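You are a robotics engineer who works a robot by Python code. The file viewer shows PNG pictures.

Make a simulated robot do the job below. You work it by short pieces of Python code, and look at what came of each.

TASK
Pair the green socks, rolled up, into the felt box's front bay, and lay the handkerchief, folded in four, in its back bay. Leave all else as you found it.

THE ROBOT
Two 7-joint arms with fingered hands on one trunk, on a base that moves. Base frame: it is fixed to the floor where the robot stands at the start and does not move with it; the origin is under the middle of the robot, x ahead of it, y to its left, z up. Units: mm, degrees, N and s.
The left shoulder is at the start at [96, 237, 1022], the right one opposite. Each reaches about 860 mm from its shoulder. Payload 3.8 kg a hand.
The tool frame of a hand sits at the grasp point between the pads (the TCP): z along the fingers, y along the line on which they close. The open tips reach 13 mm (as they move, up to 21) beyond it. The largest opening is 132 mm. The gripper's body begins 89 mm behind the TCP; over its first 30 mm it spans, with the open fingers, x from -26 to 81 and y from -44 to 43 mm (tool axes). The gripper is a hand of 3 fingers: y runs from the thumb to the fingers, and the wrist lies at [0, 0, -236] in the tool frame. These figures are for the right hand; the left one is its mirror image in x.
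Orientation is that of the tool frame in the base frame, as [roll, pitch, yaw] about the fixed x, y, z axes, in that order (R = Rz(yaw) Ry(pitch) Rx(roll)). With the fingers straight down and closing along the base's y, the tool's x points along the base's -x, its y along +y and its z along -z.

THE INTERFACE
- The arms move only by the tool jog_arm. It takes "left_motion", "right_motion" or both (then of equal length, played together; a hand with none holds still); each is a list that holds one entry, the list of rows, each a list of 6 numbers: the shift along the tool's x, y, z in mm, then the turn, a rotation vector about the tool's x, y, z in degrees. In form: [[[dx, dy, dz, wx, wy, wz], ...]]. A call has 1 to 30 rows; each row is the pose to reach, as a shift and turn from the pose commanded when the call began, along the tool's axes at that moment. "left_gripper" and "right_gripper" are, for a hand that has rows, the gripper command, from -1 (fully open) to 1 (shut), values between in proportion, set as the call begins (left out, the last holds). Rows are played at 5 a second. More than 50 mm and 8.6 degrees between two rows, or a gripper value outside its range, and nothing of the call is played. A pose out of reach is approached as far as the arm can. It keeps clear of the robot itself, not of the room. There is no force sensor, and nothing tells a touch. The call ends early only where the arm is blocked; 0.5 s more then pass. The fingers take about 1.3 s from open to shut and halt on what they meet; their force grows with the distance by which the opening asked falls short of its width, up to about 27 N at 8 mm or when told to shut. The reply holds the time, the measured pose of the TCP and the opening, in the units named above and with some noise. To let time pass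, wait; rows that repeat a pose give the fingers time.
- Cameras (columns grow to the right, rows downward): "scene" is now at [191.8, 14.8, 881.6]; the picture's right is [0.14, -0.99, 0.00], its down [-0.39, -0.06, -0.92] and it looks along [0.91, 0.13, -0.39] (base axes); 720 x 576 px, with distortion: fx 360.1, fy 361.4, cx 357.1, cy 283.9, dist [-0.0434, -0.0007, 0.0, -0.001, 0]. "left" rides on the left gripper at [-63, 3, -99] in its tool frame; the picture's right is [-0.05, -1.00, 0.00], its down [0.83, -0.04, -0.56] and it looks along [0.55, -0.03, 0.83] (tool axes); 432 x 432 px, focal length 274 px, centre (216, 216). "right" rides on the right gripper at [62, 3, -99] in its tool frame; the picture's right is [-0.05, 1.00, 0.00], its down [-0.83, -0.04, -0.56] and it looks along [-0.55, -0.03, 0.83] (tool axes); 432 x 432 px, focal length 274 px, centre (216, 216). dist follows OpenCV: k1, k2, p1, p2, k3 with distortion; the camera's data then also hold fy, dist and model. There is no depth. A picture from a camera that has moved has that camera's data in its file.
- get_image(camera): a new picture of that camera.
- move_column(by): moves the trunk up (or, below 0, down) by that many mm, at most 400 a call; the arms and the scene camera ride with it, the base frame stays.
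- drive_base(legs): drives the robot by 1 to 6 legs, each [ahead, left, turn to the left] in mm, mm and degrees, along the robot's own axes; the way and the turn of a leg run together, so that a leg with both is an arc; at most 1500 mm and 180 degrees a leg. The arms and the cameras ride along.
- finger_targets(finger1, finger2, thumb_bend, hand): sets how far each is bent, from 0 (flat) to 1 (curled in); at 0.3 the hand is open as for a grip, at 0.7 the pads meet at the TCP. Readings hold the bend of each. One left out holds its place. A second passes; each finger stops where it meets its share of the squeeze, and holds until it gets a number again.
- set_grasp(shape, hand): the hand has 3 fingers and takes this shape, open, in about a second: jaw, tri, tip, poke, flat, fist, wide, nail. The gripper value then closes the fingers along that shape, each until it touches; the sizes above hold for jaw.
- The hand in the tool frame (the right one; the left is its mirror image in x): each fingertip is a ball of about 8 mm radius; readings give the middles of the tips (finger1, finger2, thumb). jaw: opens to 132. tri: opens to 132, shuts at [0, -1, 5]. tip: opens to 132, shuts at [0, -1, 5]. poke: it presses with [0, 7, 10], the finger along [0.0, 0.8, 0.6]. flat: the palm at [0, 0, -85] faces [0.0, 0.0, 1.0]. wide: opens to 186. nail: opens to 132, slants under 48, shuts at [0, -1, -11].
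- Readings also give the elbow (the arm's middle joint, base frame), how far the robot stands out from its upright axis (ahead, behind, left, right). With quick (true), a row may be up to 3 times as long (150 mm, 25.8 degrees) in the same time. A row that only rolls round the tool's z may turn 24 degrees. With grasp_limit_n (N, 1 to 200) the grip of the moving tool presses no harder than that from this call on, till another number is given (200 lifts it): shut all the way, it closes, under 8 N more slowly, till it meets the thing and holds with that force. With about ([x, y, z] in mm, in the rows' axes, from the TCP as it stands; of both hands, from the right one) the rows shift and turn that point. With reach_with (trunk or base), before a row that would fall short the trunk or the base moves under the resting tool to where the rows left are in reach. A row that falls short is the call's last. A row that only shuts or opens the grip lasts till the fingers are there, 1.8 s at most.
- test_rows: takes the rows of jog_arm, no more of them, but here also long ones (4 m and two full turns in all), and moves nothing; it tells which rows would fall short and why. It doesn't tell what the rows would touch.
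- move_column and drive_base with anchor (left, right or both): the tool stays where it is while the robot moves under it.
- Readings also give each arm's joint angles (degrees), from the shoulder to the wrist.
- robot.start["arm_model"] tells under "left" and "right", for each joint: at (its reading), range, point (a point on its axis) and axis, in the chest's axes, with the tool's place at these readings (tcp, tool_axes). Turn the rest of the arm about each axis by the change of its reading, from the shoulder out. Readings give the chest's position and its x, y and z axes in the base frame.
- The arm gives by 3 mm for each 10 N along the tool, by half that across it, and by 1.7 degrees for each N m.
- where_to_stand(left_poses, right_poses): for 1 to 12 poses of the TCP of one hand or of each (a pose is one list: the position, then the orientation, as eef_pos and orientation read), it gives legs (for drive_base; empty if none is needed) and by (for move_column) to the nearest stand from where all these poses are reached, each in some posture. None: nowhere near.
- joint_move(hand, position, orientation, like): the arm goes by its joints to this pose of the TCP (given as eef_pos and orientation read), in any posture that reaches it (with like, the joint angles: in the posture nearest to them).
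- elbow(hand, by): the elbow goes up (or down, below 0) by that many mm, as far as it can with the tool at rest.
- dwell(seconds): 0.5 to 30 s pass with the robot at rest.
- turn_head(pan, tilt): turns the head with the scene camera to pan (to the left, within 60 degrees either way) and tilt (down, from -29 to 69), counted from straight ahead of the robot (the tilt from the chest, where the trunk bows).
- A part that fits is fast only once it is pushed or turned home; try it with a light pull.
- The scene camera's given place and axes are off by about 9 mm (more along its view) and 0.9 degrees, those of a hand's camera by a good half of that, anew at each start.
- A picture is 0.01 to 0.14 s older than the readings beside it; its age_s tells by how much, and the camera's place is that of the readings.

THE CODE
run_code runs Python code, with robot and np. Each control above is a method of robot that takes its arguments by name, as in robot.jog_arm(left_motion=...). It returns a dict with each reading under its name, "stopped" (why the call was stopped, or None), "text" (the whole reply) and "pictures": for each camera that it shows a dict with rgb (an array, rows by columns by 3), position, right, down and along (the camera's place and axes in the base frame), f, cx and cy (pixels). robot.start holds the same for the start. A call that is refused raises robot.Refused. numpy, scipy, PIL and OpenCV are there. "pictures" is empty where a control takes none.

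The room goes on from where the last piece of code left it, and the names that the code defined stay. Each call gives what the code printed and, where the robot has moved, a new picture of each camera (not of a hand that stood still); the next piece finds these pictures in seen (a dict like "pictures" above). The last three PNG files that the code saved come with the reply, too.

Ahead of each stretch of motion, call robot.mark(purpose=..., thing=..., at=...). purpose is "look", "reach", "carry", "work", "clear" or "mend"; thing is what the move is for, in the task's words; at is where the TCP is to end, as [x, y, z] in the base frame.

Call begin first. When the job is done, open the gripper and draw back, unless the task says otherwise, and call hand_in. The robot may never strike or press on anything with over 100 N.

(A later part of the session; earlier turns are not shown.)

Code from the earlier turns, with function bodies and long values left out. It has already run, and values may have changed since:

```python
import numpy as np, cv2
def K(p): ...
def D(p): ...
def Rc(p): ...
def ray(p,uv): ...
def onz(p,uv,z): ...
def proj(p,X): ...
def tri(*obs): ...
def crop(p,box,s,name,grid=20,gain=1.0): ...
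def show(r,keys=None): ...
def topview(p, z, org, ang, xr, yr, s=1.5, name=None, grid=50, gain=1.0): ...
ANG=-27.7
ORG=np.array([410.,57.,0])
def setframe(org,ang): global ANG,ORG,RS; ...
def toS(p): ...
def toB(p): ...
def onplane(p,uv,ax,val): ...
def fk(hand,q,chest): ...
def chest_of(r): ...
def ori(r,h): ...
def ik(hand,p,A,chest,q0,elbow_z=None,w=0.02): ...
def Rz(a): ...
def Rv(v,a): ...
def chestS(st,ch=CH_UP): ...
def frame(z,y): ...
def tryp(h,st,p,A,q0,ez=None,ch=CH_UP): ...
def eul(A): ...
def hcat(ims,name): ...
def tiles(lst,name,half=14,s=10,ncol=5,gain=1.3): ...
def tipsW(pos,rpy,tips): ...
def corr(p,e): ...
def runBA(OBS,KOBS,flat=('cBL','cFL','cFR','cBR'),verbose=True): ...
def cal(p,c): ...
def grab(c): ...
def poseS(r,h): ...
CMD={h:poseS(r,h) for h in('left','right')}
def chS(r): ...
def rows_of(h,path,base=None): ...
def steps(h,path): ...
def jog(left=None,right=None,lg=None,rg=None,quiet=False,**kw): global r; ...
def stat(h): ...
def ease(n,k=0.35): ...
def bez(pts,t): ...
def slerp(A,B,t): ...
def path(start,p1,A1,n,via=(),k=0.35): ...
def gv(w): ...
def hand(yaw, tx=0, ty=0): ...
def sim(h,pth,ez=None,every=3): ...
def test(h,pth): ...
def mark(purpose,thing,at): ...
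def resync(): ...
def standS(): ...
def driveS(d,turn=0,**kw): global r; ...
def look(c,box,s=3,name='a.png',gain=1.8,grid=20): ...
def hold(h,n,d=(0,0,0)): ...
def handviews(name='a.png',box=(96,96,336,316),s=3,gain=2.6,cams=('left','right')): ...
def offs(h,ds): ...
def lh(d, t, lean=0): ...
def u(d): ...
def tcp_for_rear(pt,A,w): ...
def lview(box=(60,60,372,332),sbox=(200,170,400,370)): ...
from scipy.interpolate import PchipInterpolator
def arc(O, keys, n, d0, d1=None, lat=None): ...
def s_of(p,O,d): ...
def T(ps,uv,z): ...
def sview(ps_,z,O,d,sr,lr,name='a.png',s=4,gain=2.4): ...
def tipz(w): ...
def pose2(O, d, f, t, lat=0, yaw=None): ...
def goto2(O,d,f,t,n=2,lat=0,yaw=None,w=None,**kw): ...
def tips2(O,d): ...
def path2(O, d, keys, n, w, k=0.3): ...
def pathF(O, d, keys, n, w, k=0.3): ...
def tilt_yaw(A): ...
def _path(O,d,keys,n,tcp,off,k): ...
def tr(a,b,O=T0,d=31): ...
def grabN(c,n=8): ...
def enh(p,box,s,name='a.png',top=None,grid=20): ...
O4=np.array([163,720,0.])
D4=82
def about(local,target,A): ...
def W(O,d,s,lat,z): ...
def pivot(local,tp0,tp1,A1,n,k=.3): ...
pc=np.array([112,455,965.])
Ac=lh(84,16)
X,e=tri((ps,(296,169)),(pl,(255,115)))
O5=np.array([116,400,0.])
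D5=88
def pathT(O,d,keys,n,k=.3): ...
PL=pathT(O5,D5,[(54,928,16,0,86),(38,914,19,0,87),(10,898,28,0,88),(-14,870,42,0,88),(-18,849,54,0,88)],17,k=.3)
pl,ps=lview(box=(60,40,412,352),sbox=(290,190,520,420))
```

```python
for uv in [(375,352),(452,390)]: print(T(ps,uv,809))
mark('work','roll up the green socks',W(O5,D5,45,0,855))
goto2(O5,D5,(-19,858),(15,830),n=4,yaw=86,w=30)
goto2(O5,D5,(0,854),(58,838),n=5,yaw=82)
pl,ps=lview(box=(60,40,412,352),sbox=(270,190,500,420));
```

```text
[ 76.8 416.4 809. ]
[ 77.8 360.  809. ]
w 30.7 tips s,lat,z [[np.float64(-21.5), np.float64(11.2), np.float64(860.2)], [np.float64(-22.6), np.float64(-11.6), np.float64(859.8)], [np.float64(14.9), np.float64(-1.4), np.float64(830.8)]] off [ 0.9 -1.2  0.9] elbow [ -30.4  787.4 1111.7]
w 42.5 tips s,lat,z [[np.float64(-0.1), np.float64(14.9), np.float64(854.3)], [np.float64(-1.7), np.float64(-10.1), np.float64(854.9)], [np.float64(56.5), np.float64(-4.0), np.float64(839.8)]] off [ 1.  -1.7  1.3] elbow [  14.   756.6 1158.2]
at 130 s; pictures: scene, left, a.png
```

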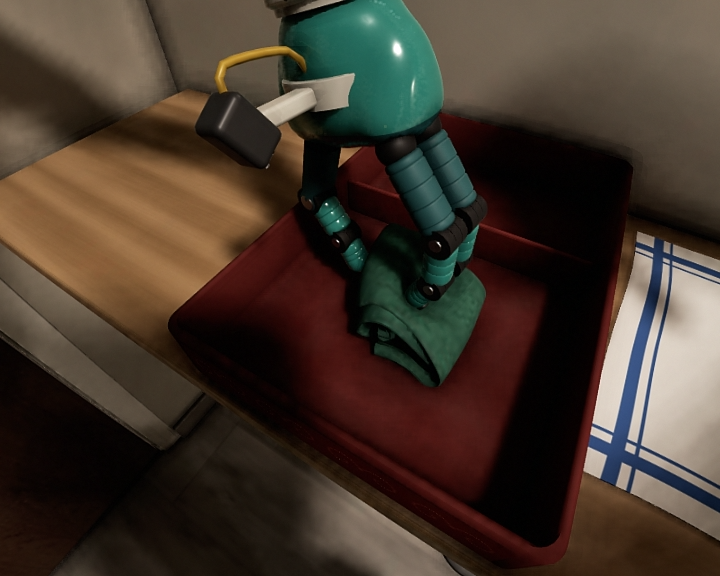

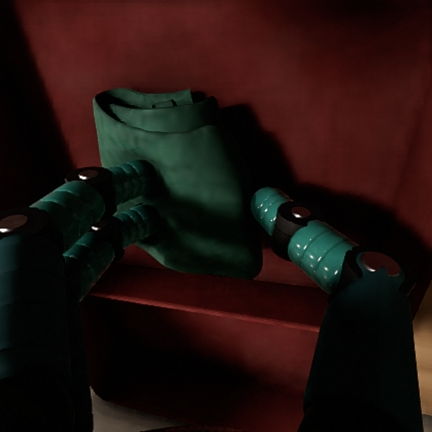

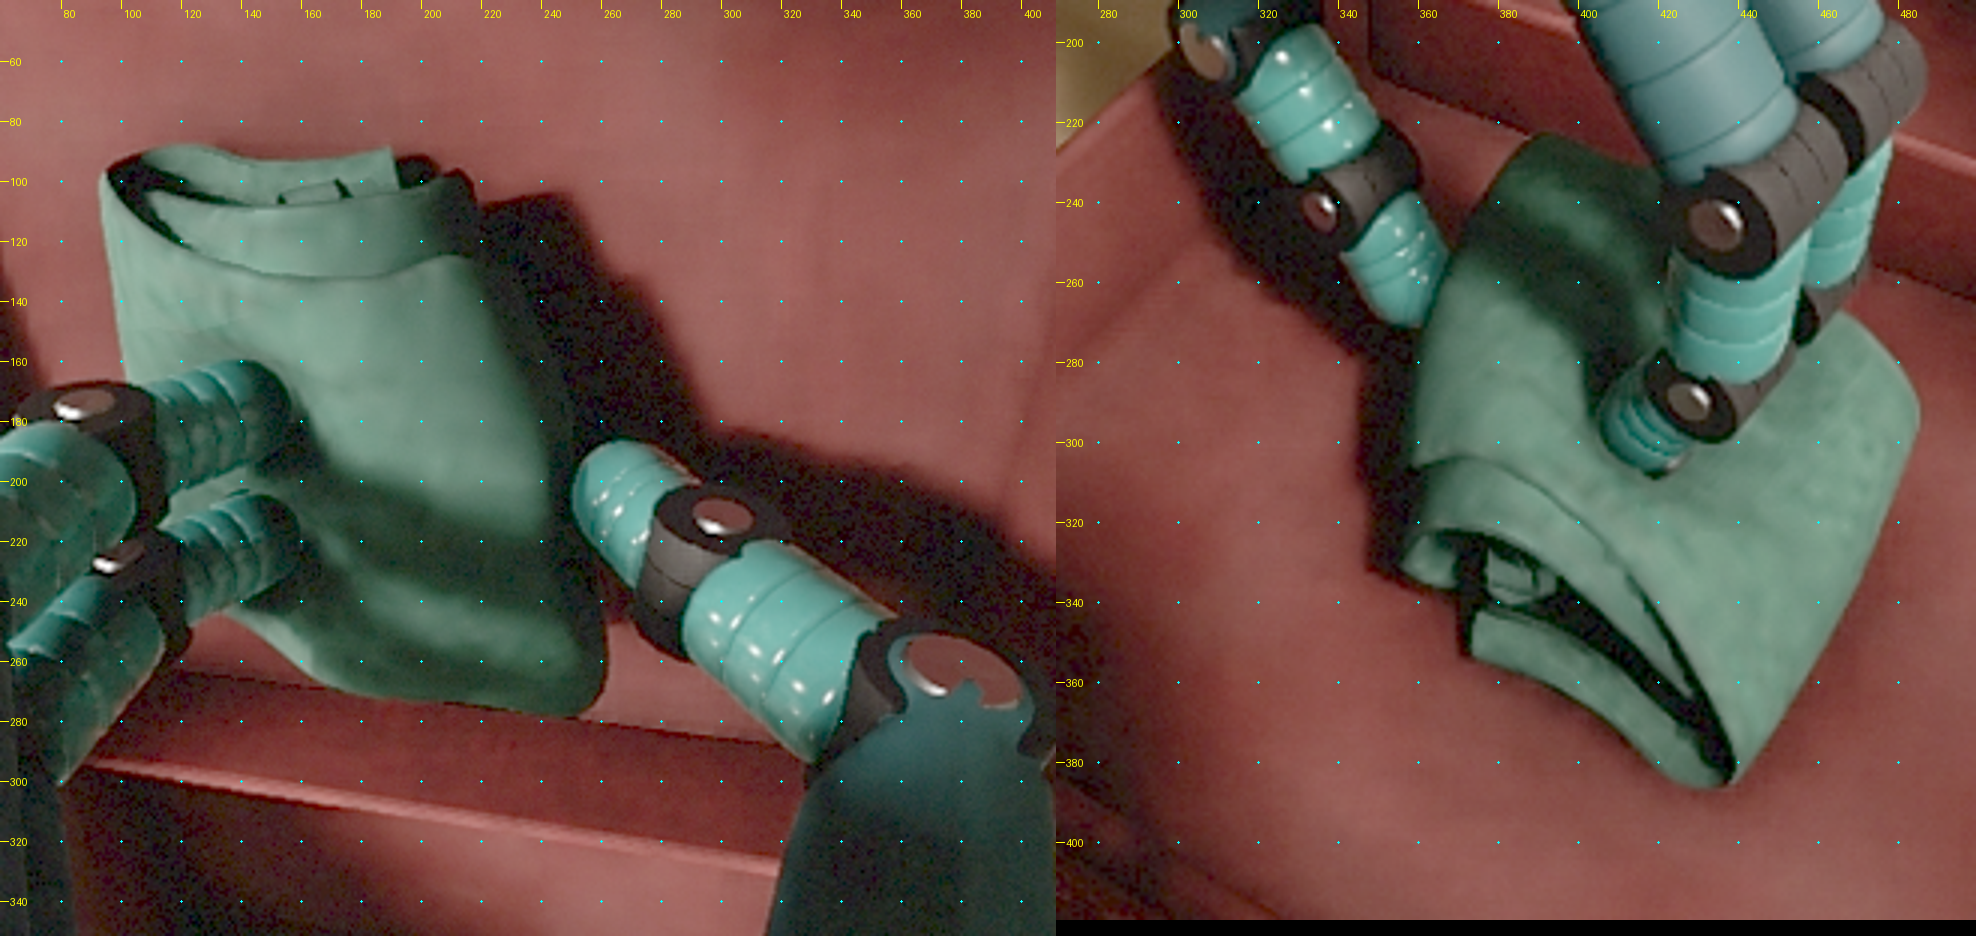

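```python
PL=pathF(O5,D5,[(12,853,8,2,80),(24,851,3,2,78)],4,43);jog(left=PL,quiet=True);tips2(O5,D5)
mark('clear','the rolled green socks',[125,500,965])
p0,A0=CMD['left']
PL=path(CMD['left'],np.array([125,500,965.]),lh(75,5),9,via=[p0+[0,3,70]]);print(steps('left',PL))
jog(left=PL)
pl,ps=grabN('left',5),grabN('scene',5)
hcat([enh(ps,(330,200,510,410),5,'a.png'),enh(pl,(20,20,220,220),4,'a.png')],'a.png')
```

```text
w 42.5 tips s,lat,z [[np.float64(24.0), np.float64(13.9), np.float64(851.5)], [np.float64(20.7), np.float64(-10.9), np.float64(852.4)], [np.float64(81.0), np.float64(-9.0), np.float64(850.0)]] off [ 0.7 -2.4  1.1] elbow [  32.5  738.1 1176.8]
[15.8  0.5]
left at [124.3 500.3 965.5] off [-0.7  0.3  0.5] ang 0.4 w 42.5 bend [0.57, 0.57, 0.57] tips [[104.2, 474.9, 962.6], [128.6, 469.5, 963.4], [131.8, 529.6, 958.9]] elbow [  -8.9  782.4 1240.7] q [91.1, 65.1, -78.0, 122.3, -82.7, 78.0, 142.4]
at 134 s; pictures: scene, left, a.png
```

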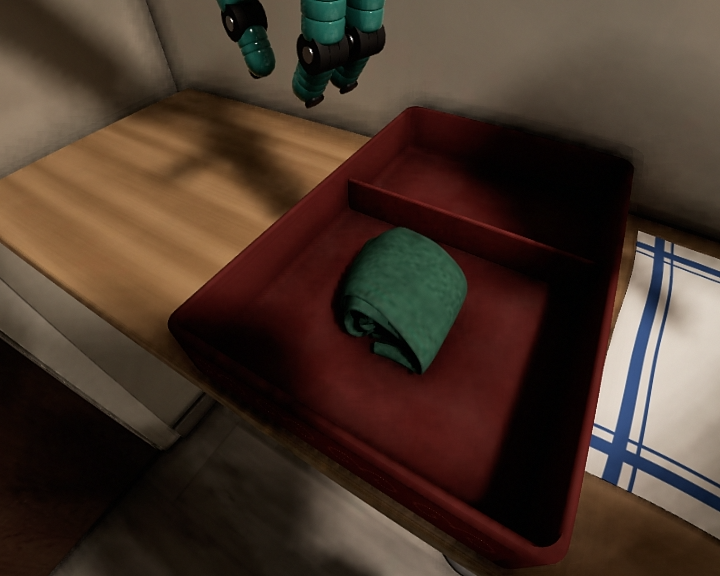

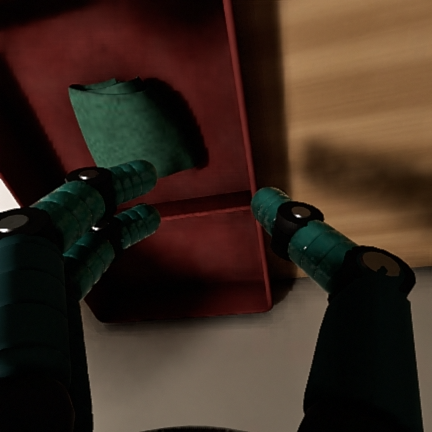

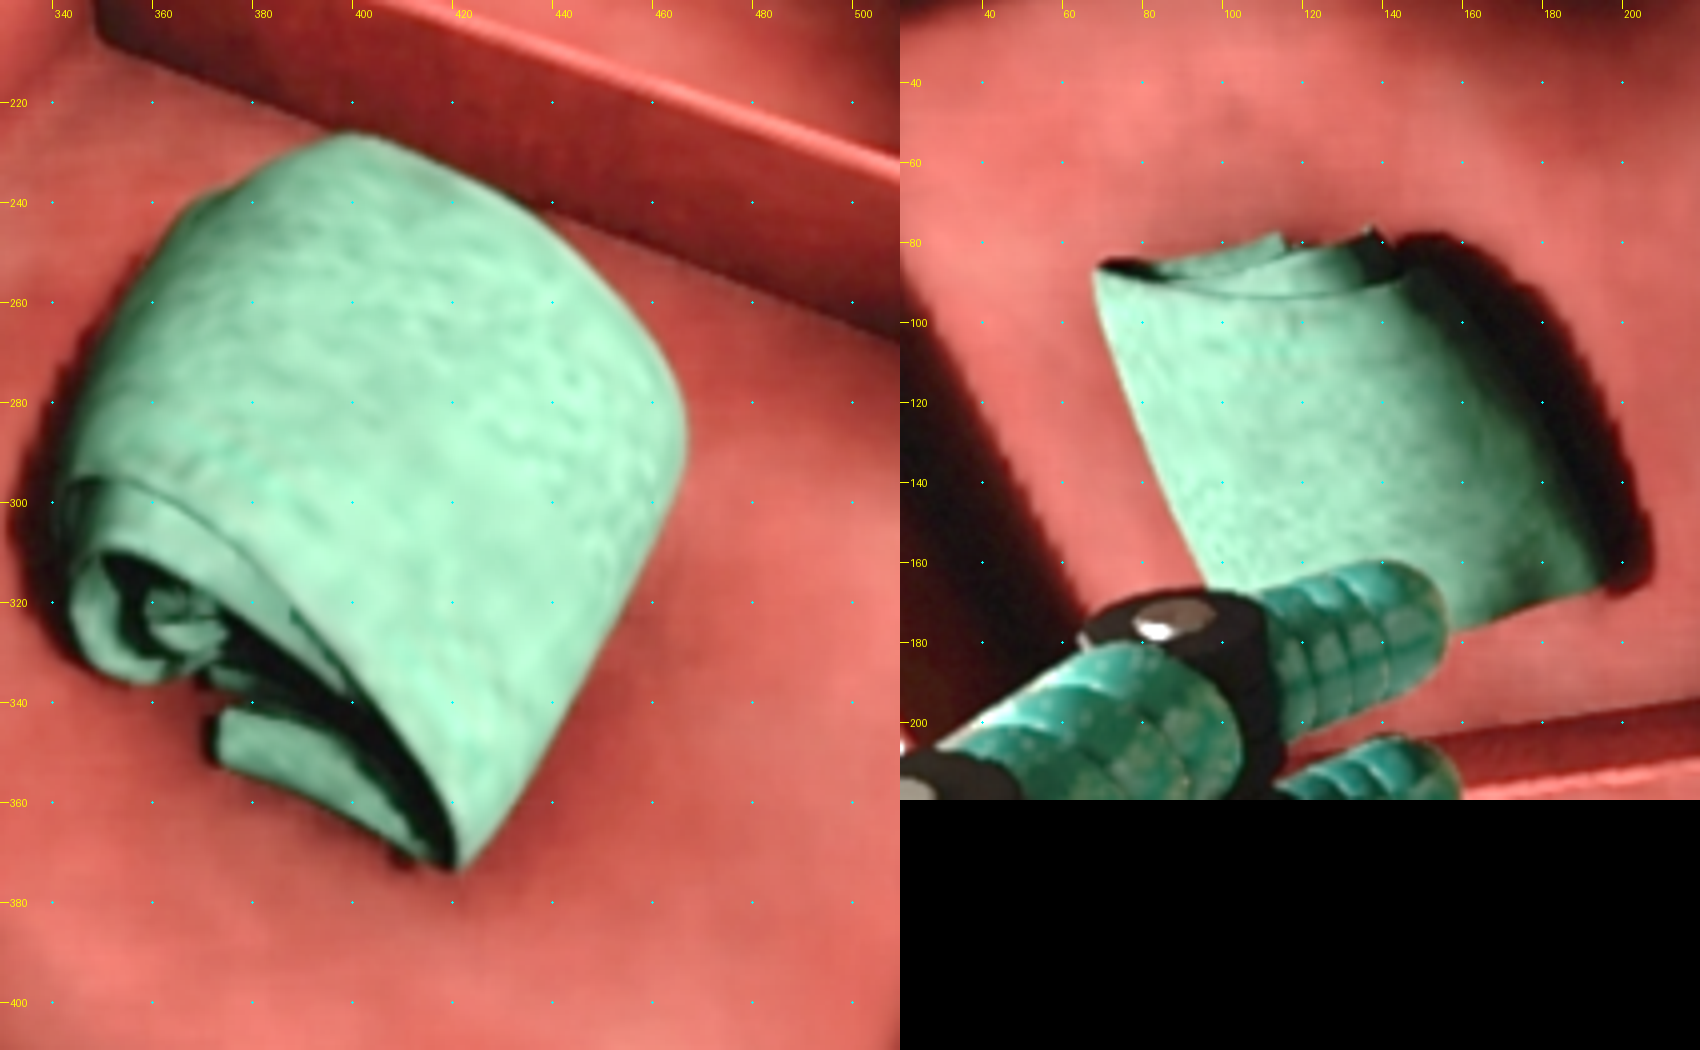

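```python
mark('reach','the handkerchief',[92,262,900])
sx,hd=standS()
driveS(np.array([-320,142])-sx,turn=-hd)
r=robot.turn_head(pan=0,tilt=42);resync();stat('left');stat('right')
ps=grabN('scene',3);pl=grabN('left',3);pr=grabN('right',3)
hcat([topview(p,801.5,ORG,ANG,(0,380),(-30,320),1.7,gain=1.2,grid=20) for p in (ps,pr)],'a.png')
```

```text
None (array([-317.5,  145.3]), -0.09999999999999787)
left at [ 43.1 294.6 962.7] off [0. 0. 0.] ang 0.0 w 42.5 bend [0.57, 0.57, 0.57] tips [[19.4, 272.5, 959.7], [42.8, 263.5, 960.5], [54.9, 322.5, 956.2]] elbow [ -48.5  594.9 1239. ] q [91.1, 65.0, -78.1, 122.3, -82.7, 78.0, 142.5]
right at [  10.8  -30.6 1002.1] off [0. 0. 0.] ang 0.0 w 49.0 bend [0.55, 0.55, 0.55] tips [[3.5, 2.1, 997.2], [27.8, -0.1, 996.8], [5.6, -64.1, 998.4]] elbow [ -67.3 -318.3 1232.9] q [84.9, 69.5, -63.5, 130.7, 98.2, -90.9, -1.2]
at 137 s; pictures: scene, right, left, a.png
```

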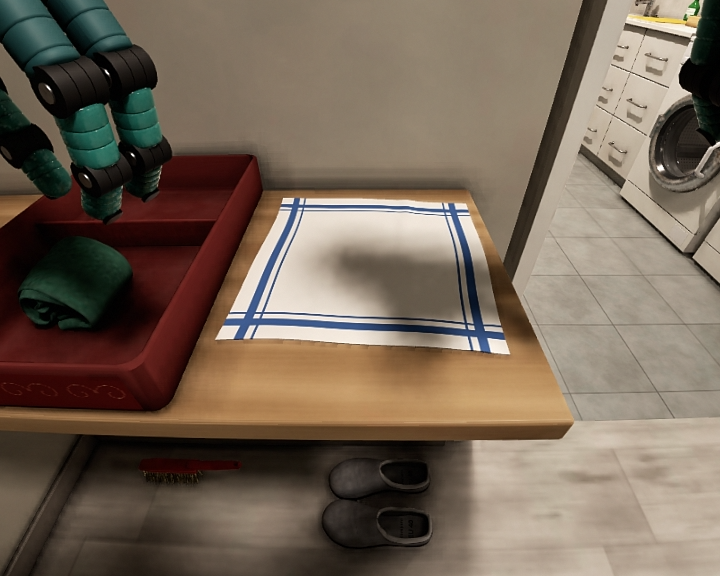

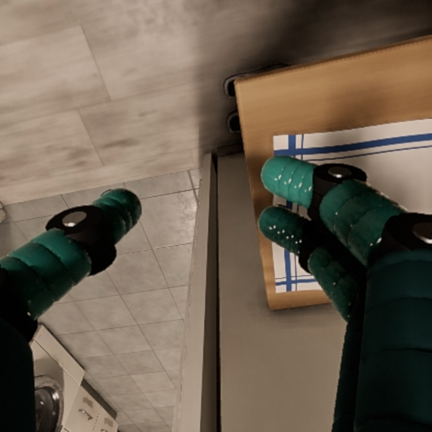

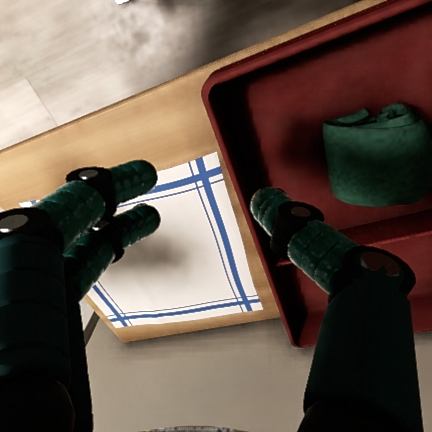

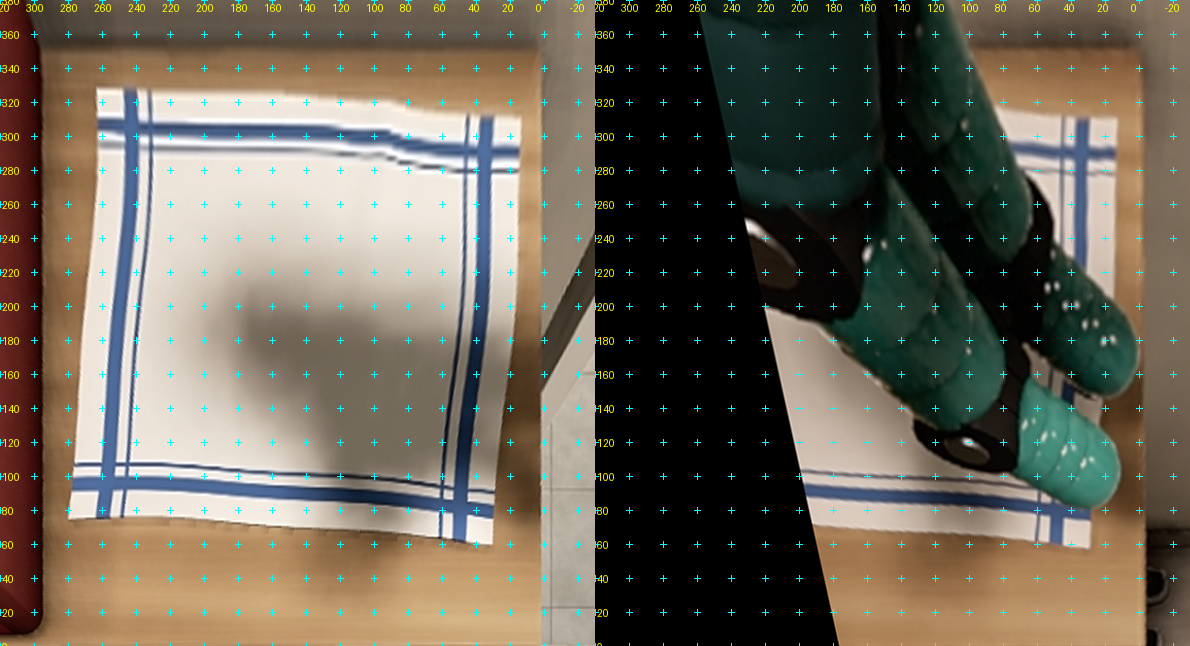

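```python
DH=-3.7;wh=27
hL=np.array([75,280,0.])+26*u(DH)+19*u(DH-90);hR=np.array([59,30,0.])+26*u(DH)+19*u(DH+90);hL[2]=hR[2]=813
AH=lh(DH,0)
PL=path(CMD['left'],hL,AH,16,via=[(85,262,935),hL+[0,0,35]],k=.4);PR=path(CMD['right'],hR,AH,16,via=[(75,40,960),hR+[0,0,35]],k=.4)
print(hL,hR,steps('left',PL),steps('right',PR));test('left',PL);test('right',PR)
mark('reach','the front corners of the handkerchief',hL)
jog(left=PL,right=PR,lg=gv(wh),rg=gv(wh),grasp_limit_n=20)
handviews(gain=1.2);
```

```text
[ 99.7 259.4 813. ] [ 86.2  47.3 813. ] [14.1  5.3] [18.8  7.1]
every row is in reach
left fingertips at the last pose, as now bent (base frame): [[601.0, 268.0, 810.0], [588.0, 247.0, 810.0], [646.0, 226.0, 811.0]]
every row is in reach
right fingertips at the last pose, as now bent (base frame): [[474.0, 68.0, 808.0], [487.0, 88.0, 808.0], [537.0, 43.0, 809.0]]
left at [100.9 261.2 814.8] off [1.1 1.8 1.8] ang 0.3 w 27.3 bend [0.62, 0.62, 0.62] tips [[79.5, 275.3, 809.8], [78.6, 251.0, 810.3], [123.1, 260.0, 810.6]] elbow [  -2.7  521.8 1153.3] q [82.2, 45.9, -88.7, 101.7, -99.5, 70.2, 70.8]
right at [ 86.4  49.3 814.9] off [0.2 2.  1.9] ang 0.2 w 28.0 bend [0.62, 0.62, 0.62] tips [[63.9, 39.0, 809.5], [65.6, 63.0, 810.8], [108.2, 47.2, 810.7]] elbow [  -8.  -224.8 1127.5] q [76.3, 44.6, -81.0, 103.9, 75.9, -76.8, -99.9]
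at 140 s; pictures: scene, right, left, a.png
```

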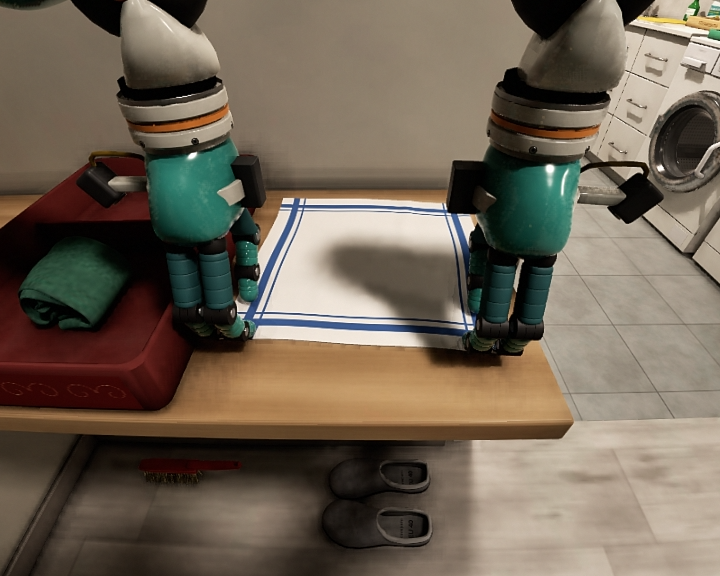

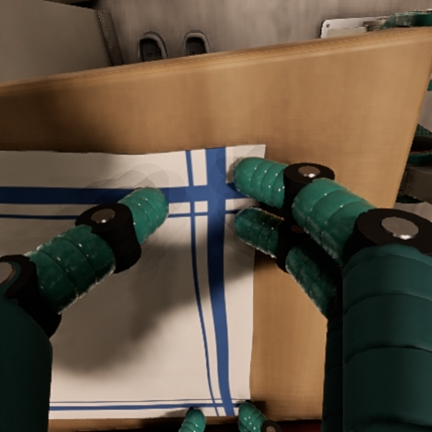

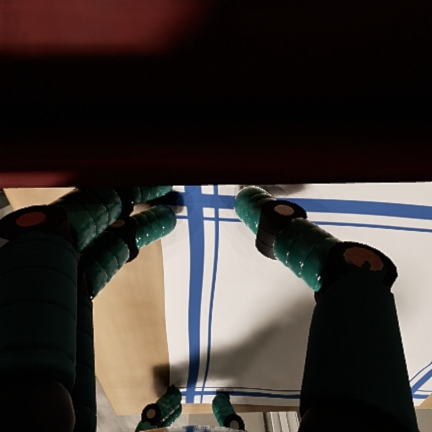

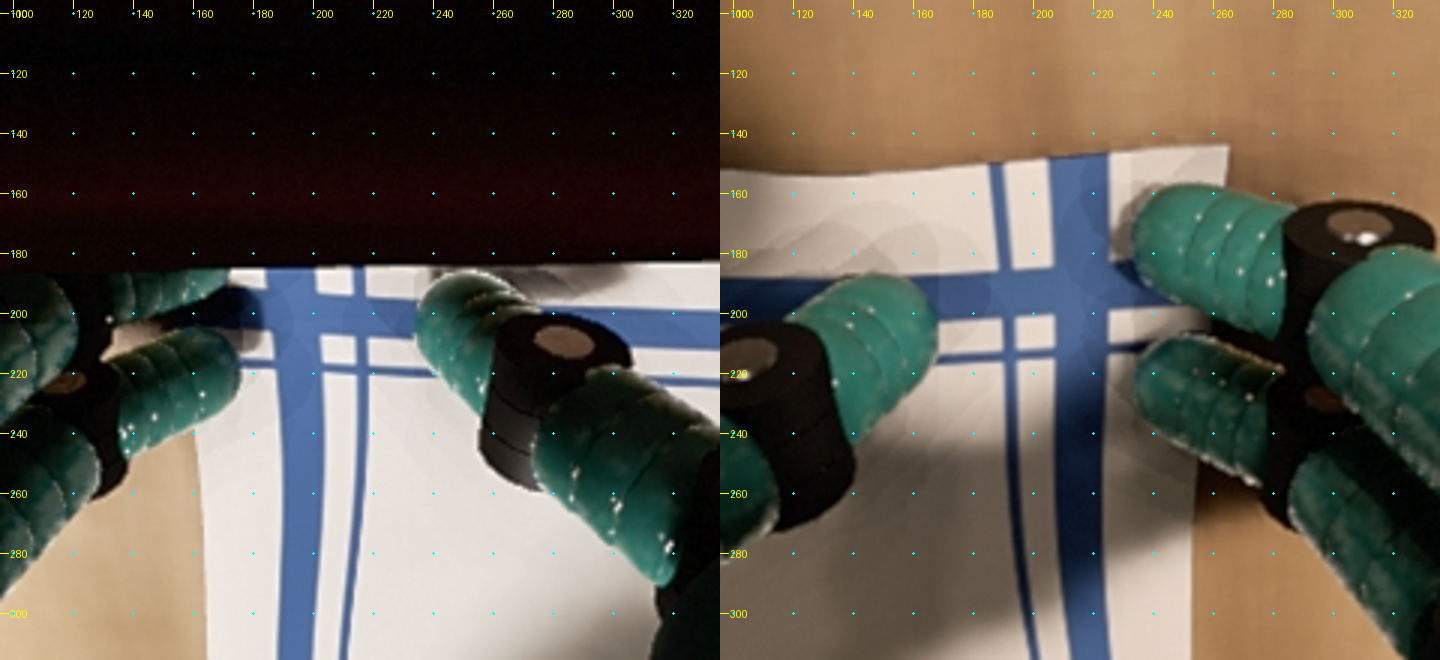

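```python
mark('work','fold the handkerchief in half',[225,245,825])
jog(left=hold('left',4,(0,-1,-1)),right=hold('right',4,(0,-1,-1)),lg=1,rg=1)
handviews(gain=1.2);
```

```text
left at [ 99.4 258.2 816. ] off [-0.3 -0.2  4. ] ang 0.4 w 0.2 bend [0.7, 0.7, 0.7] tips [[91.2, 270.6, 811.1], [89.7, 247.3, 810.5], [106.6, 258.1, 812.2]] elbow [  -2.7  522.2 1156.1] q [82.3, 45.7, -88.6, 101.7, -99.6, 70.3, 71.0]
right at [ 87.5  46.9 814.9] off [1.3 0.7 2.9] ang 0.5 w 0.0 bend [0.7, 0.7, 0.7] tips [[78.2, 35.2, 810.1], [80.8, 59.6, 809.6], [95.6, 46.3, 810.7]] elbow [  -6.7 -225.8 1125.3] q [76.2, 44.8, -81.0, 104.0, 75.7, -76.6, -100.2]
at 142 s; pictures: scene, right, left, a.png
```

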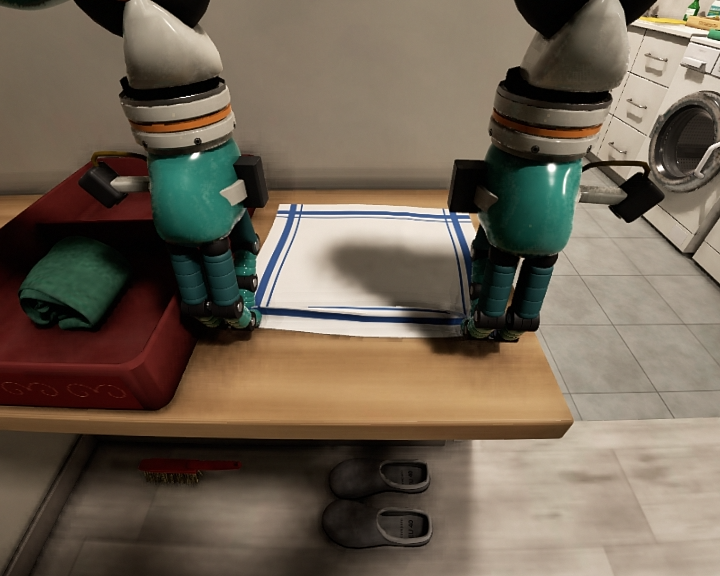

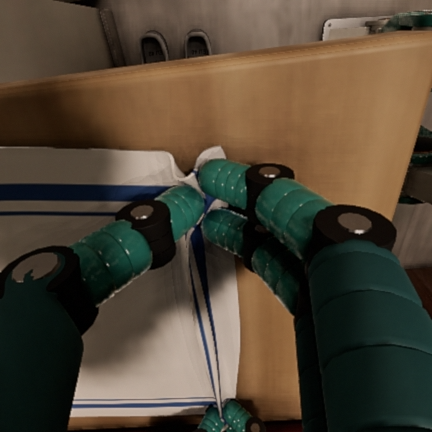

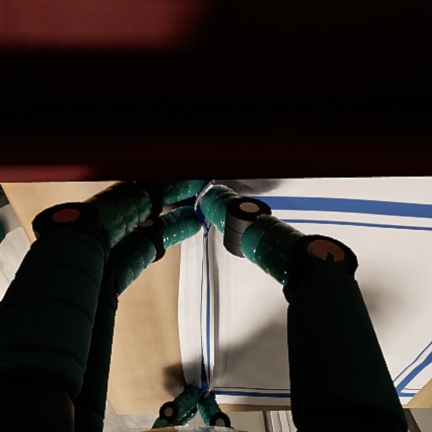

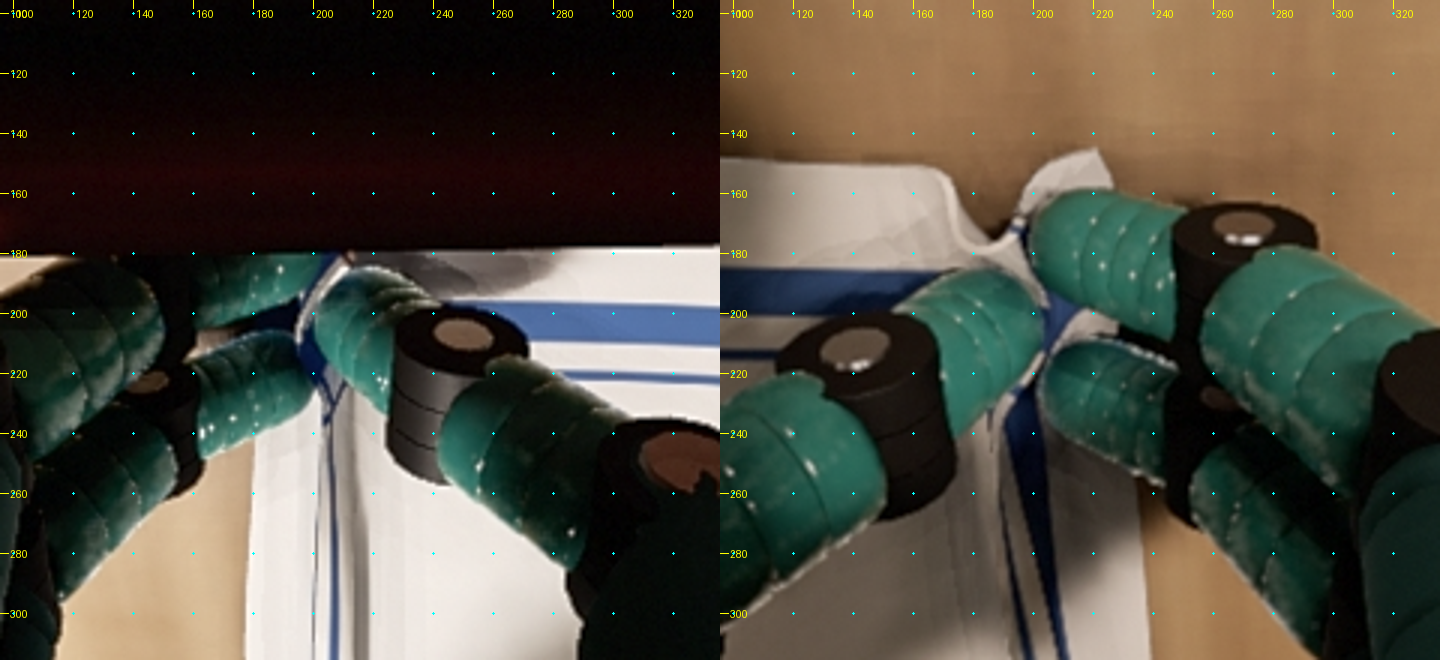

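```python
A0h=lh(0,-8)
qL_=np.array([2,246.5,852.]);qR_=np.array([2,35.5,852.])
PL=path(CMD['left'],qL_,A0h,11,via=[CMD['left'][0]+[0,0,30],qL_+[45,3,-6]],k=.6);PR=path(CMD['right'],qR_,A0h,11,via=[CMD['right'][0]+[0,0,30],qR_+[40,3,-6]],k=.6)
print(steps('left',PL),steps('right',PR))
jog(left=PL,right=PR)
ps=grabN('scene',3);pl=grabN('left',3);pr=grabN('right',3)
hcat([topview(p,801.5,ORG,ANG,(-30,300),(-30,320),1.7,gain=1.2,grid=20) for p in (ps,pr,pl)],'a.png')
```

```text
[14.9  1. ] [12.9  1. ]
left at [  3.  247.  854.4] off [1.  0.5 2.4] ang 0.4 w 0.2 bend [0.71, 0.72, 0.7] tips [[-1.2, 258.8, 848.9], [0.9, 234.7, 849.3], [9.8, 246.8, 851.0]] elbow [  -5.   534.4 1168.1] q [84.2, 49.1, -89.5, 130.4, -114.2, 76.9, 102.5]
right at [  2.   36.2 851.6] off [-0.   0.7 -0.4] ang 0.3 w 0.0 bend [0.71, 0.74, 0.7] tips [[-1.8, 25.1, 845.5], [4.2, 47.4, 848.8], [7.6, 35.2, 848.5]] elbow [ -23.7 -261.3 1141.5] q [76.2, 51.9, -82.1, 131.4, 64.2, -82.0, -82.1]
at 145 s; pictures: scene, right, left, a.png
```

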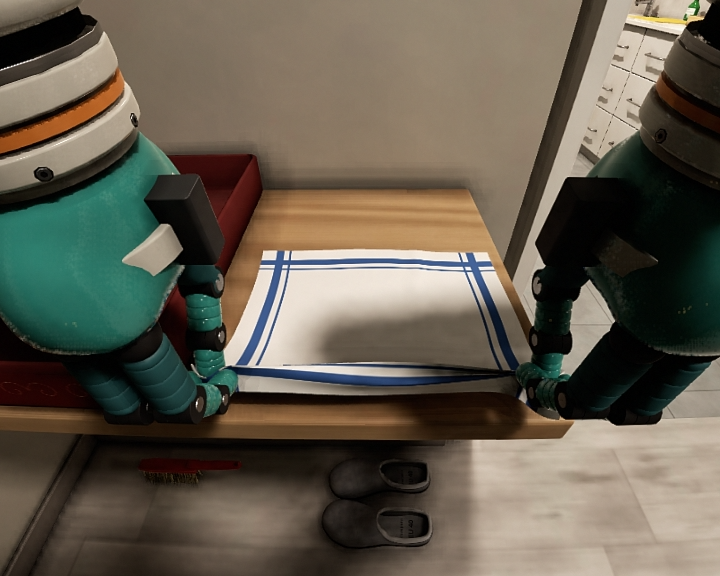

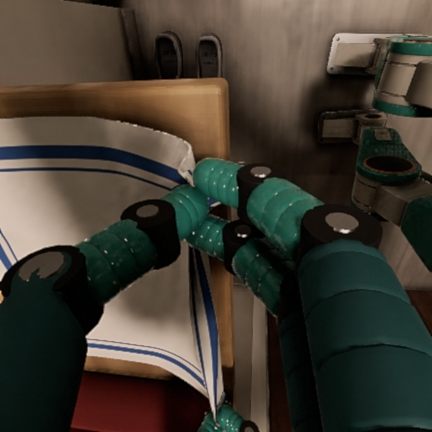

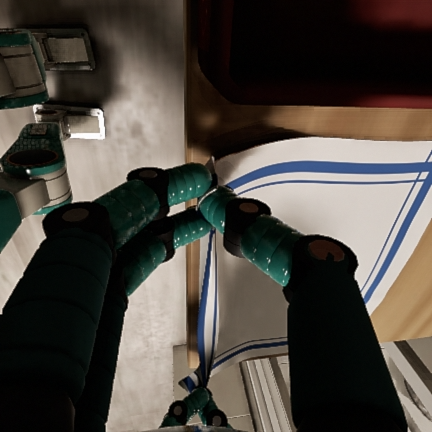

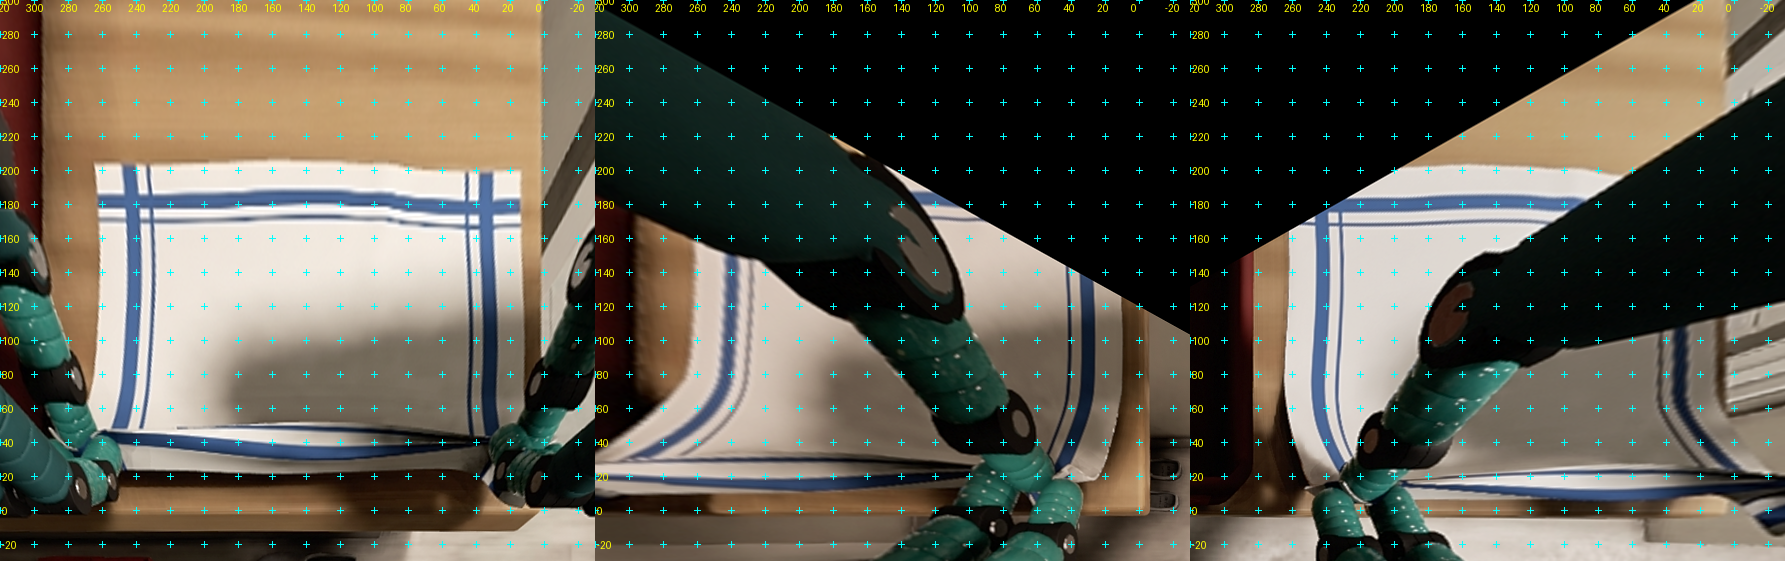

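```python
def arcS(h,keys,n,Af,k=.3):
    # keys: (x,y,z,param); Af(param)->orientation; the first key is the present pose
    ks=np.array(keys,float);c=np.concatenate([[0],np.cumsum(np.linalg.norm(np.diff(ks,axis=0),axis=1))]);c/=c[-1]
    f=PchipInterpolator(c,ks);return [(f(t)[:3],Af(f(t)[3])) for t in ease(n,k)]
kx=[(2,852,-8),(30,868,-2),(80,877,8),(128,860,18),(156,836,24),(164,824,26)]
PL=arcS('left',[(x+(1 if i>1 else 0),246.5-1.5*i/5,z,t) for i,(x,z,t) in enumerate(kx)],18,lambda t:lh(0,t),k=.5)
PR=arcS('right',[(x-(1.5 if i>1 else 0),35.5-1.5*i/5,z,t) for i,(x,z,t) in enumerate(kx)],18,lambda t:lh(0,t),k=.5)
print(steps('left',PL));tl=robot.test_rows(left_motion=[rows_of('left',PL)],right_motion=[rows_of('right',PR)]);print(tl['text'])
if 'short' not in tl['text']:
    jog(left=PL,right=PR)
ps=grabN('scene',3);pl=grabN('left',3);pr=grabN('right',3)
hcat([topview(p,803,ORG,ANG,(30,260),(-30,320),1.7,gain=1.2,grid=20) for p in (ps,pr,pl)],'a.png')
```

```text
[13.2  2.6]
every row is in reach
left fingertips at the last pose, as now bent (base frame): [[670.0, 212.0, 823.0], [660.0, 191.0, 823.0], [673.0, 197.0, 819.0]]
right fingertips at the last pose, as now bent (base frame): [[557.0, 6.0, 821.0], [575.0, 24.0, 820.0], [572.0, 12.0, 818.0]]
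left at [164.  245.6 825.7] off [-1.   0.6  1.7] ang 0.4 w 0.2 bend [0.71, 0.72, 0.7] tips [[157.3, 257.3, 823.5], [159.4, 233.2, 822.7], [167.8, 245.4, 819.1]] elbow [  21.   398.8 1121.6] q [84.0, 22.7, -83.0, 43.5, -74.0, 94.2, 35.8]
right at [163.5  35.5 825. ] off [1.  1.5 1. ] ang 0.3 w 0.0 bend [0.71, 0.74, 0.7] tips [[157.0, 24.4, 822.0], [162.4, 48.2, 821.9], [166.5, 34.5, 819.4]] elbow [  18.6 -111.7 1114.5] q [81.3, 25.0, -77.6, 45.9, 100.7, -96.3, -144.1]
at 149 s; pictures: scene, right, left, a.png
```

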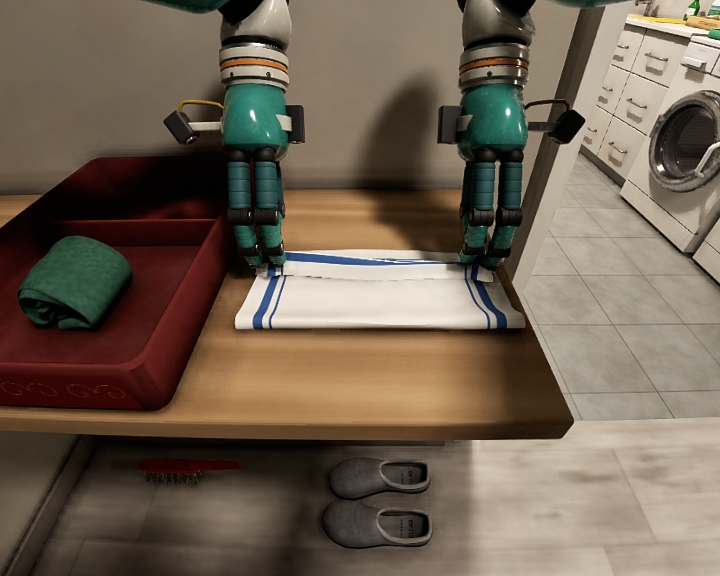

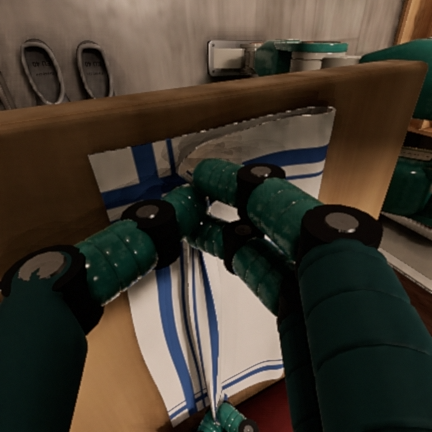

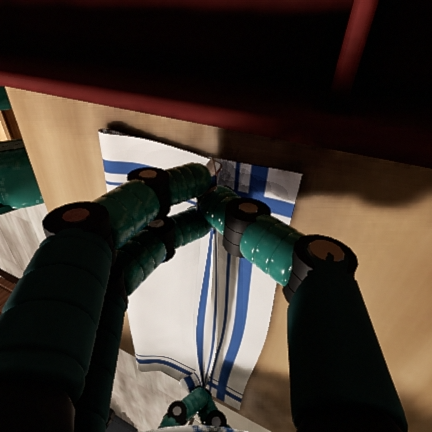

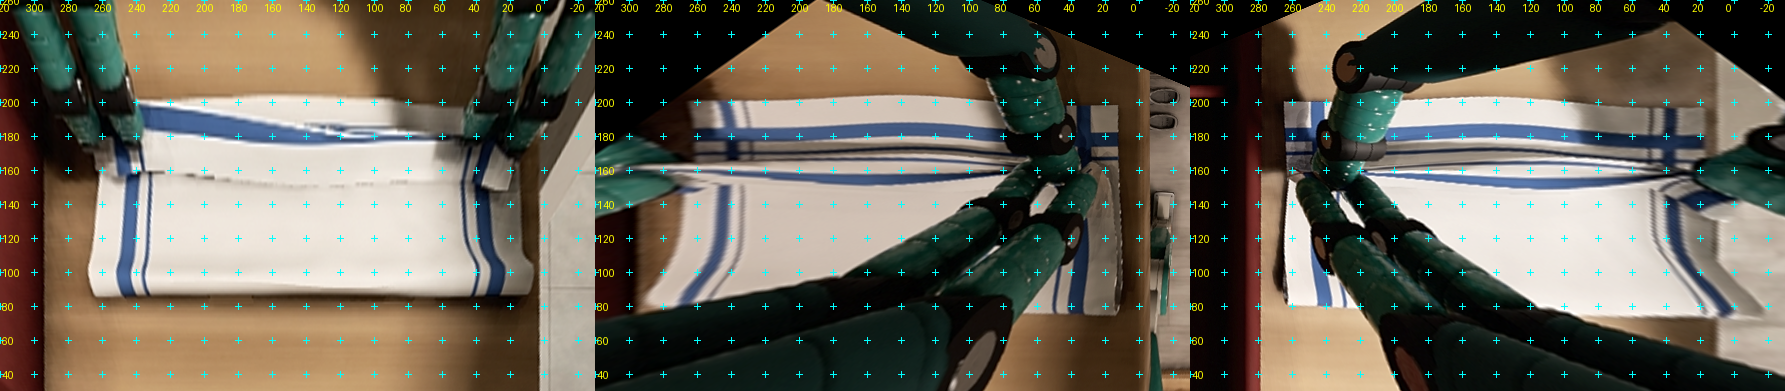

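```python
def byF(x,y,z,t,w,yaw=0):
    A=lh(yaw,t);return np.array([x,y,z],float)-A@np.array([0,w/2+8,5.]),A
w=30
PL=path(CMD['left'],*byF(140,246,815,-6,w),6,via=[CMD['left'][0]+[4,0,2]]);PR=path(CMD['right'],*byF(138,34,815,-6,w),6,via=[CMD['right'][0]+[4,0,2]])
print(steps('left',PL));jog(left=PL,right=PR,lg=gv(w),rg=gv(w))
ps=grabN('scene',3);crop(ps,(220,220,540,340),4,'a.png');handviews('b.png',box=(60,96,372,432),s=2,gain=1.2);
```

```text
[1.8 6.2]
left at [162.4 244.7 824.1] off [ 0.  -1.3  1.7] ang 0.5 w 30.5 bend [0.61, 0.61, 0.61] tips [[139.5, 256.4, 816.9], [140.2, 232.6, 817.0], [186.4, 245.1, 822.4]] elbow [   9.6  495.4 1168.1] q [85.9, 41.9, -90.1, 92.5, -100.7, 67.2, 71.4]
right at [160.3  35.3 821.8] off [-0.1  1.3 -0.6] ang 0.3 w 32.2 bend [0.61, 0.61, 0.6] tips [[137.6, 23.4, 814.7], [137.9, 47.0, 814.2], [185.5, 34.7, 820.3]] elbow [  -0.6 -217.9 1141.5] q [79.5, 44.2, -82.3, 93.9, 75.1, -72.3, -111.3]
at 150 s; pictures: scene, right, left, a.png, b.png
```

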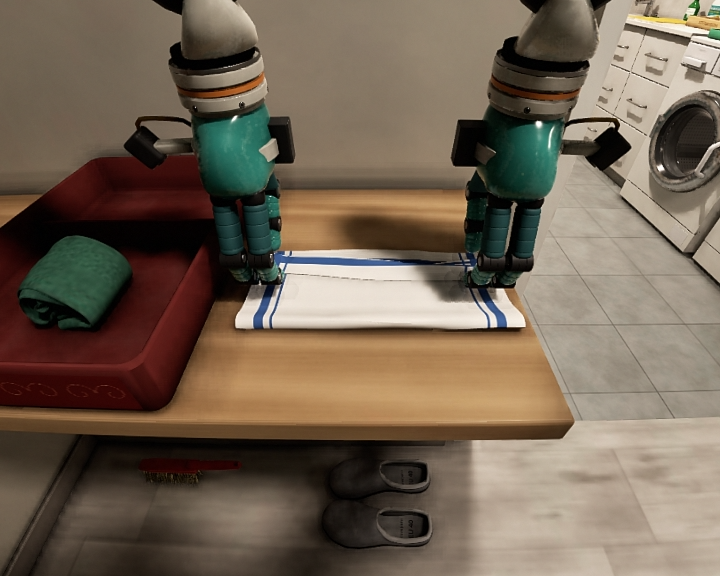

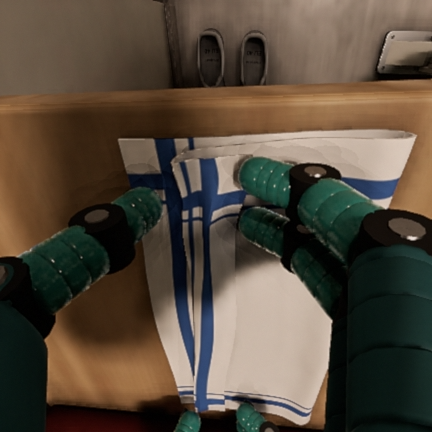

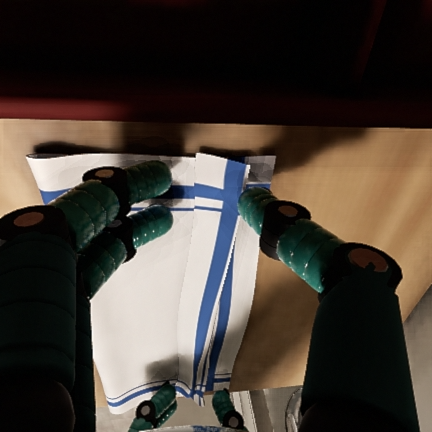

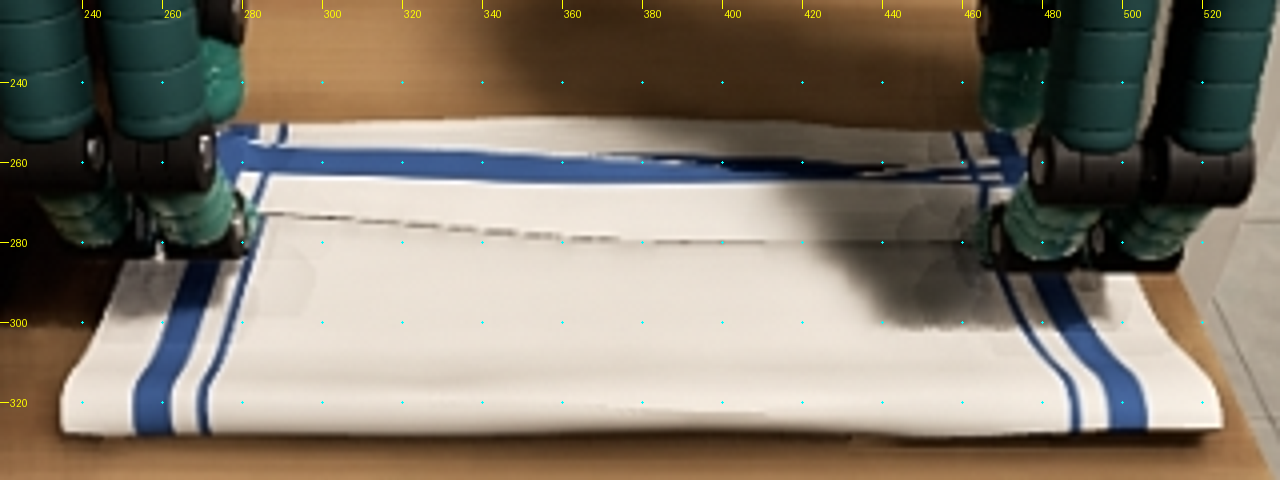

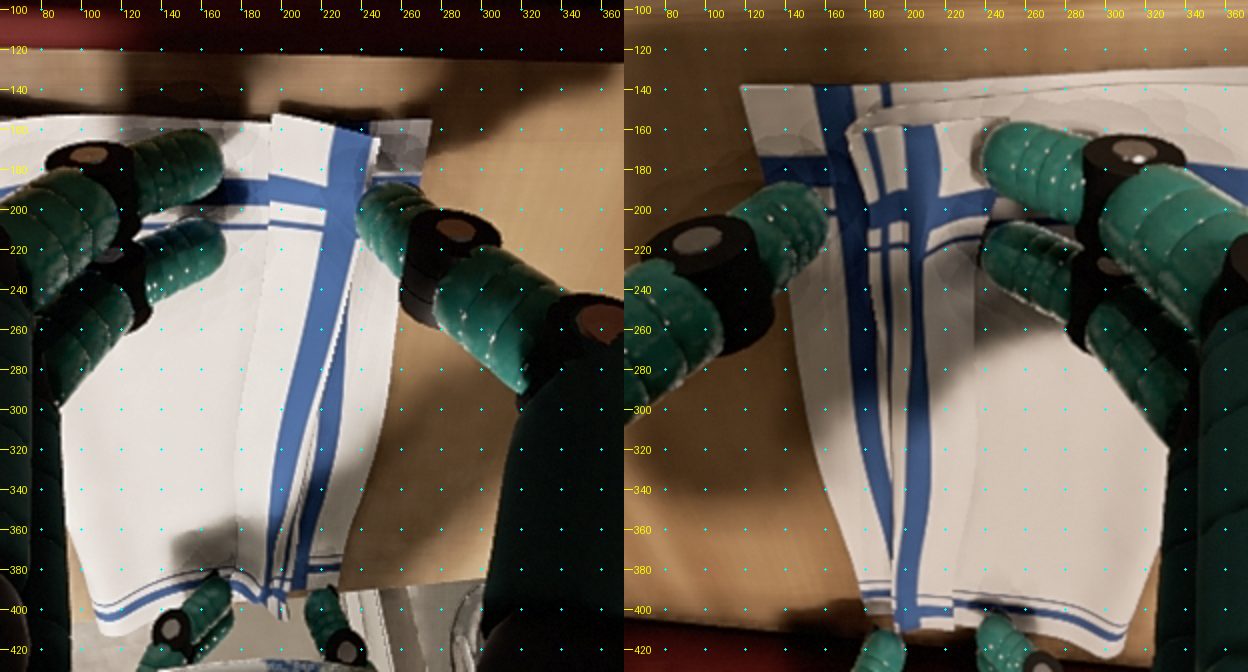

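```python
stat('left');stat('right')
p=grabN('scene',4)
hcat([topview(p,802,ORG,ANG,(0,360),(-60,560),2,grid=50)],'top.png')
handviews('hv.png',(0,0,432,432),2,1.0)
```

```text
left at [162.4 244.7 824.1] off [ 0.  -1.3  1.7] ang 0.5 w 30.5 bend [0.61, 0.61, 0.61] tips [[139.5, 256.4, 816.9], [140.2, 232.6, 817.0], [186.4, 245.1, 822.4]] elbow [   9.6  495.4 1168.1] q [85.9, 41.9, -90.1, 92.5, -100.7, 67.2, 71.4]
right at [160.3  35.3 821.8] off [-0.1  1.3 -0.6] ang 0.3 w 32.2 bend [0.61, 0.61, 0.6] tips [[137.6, 23.4, 814.7], [137.9, 47.0, 814.2], [185.5, 34.7, 820.3]] elbow [  -0.6 -217.9 1141.5] q [79.5, 44.2, -82.3, 93.9, 75.1, -72.3, -111.3]
at 150 s; pictures: top.png, hv.png
```

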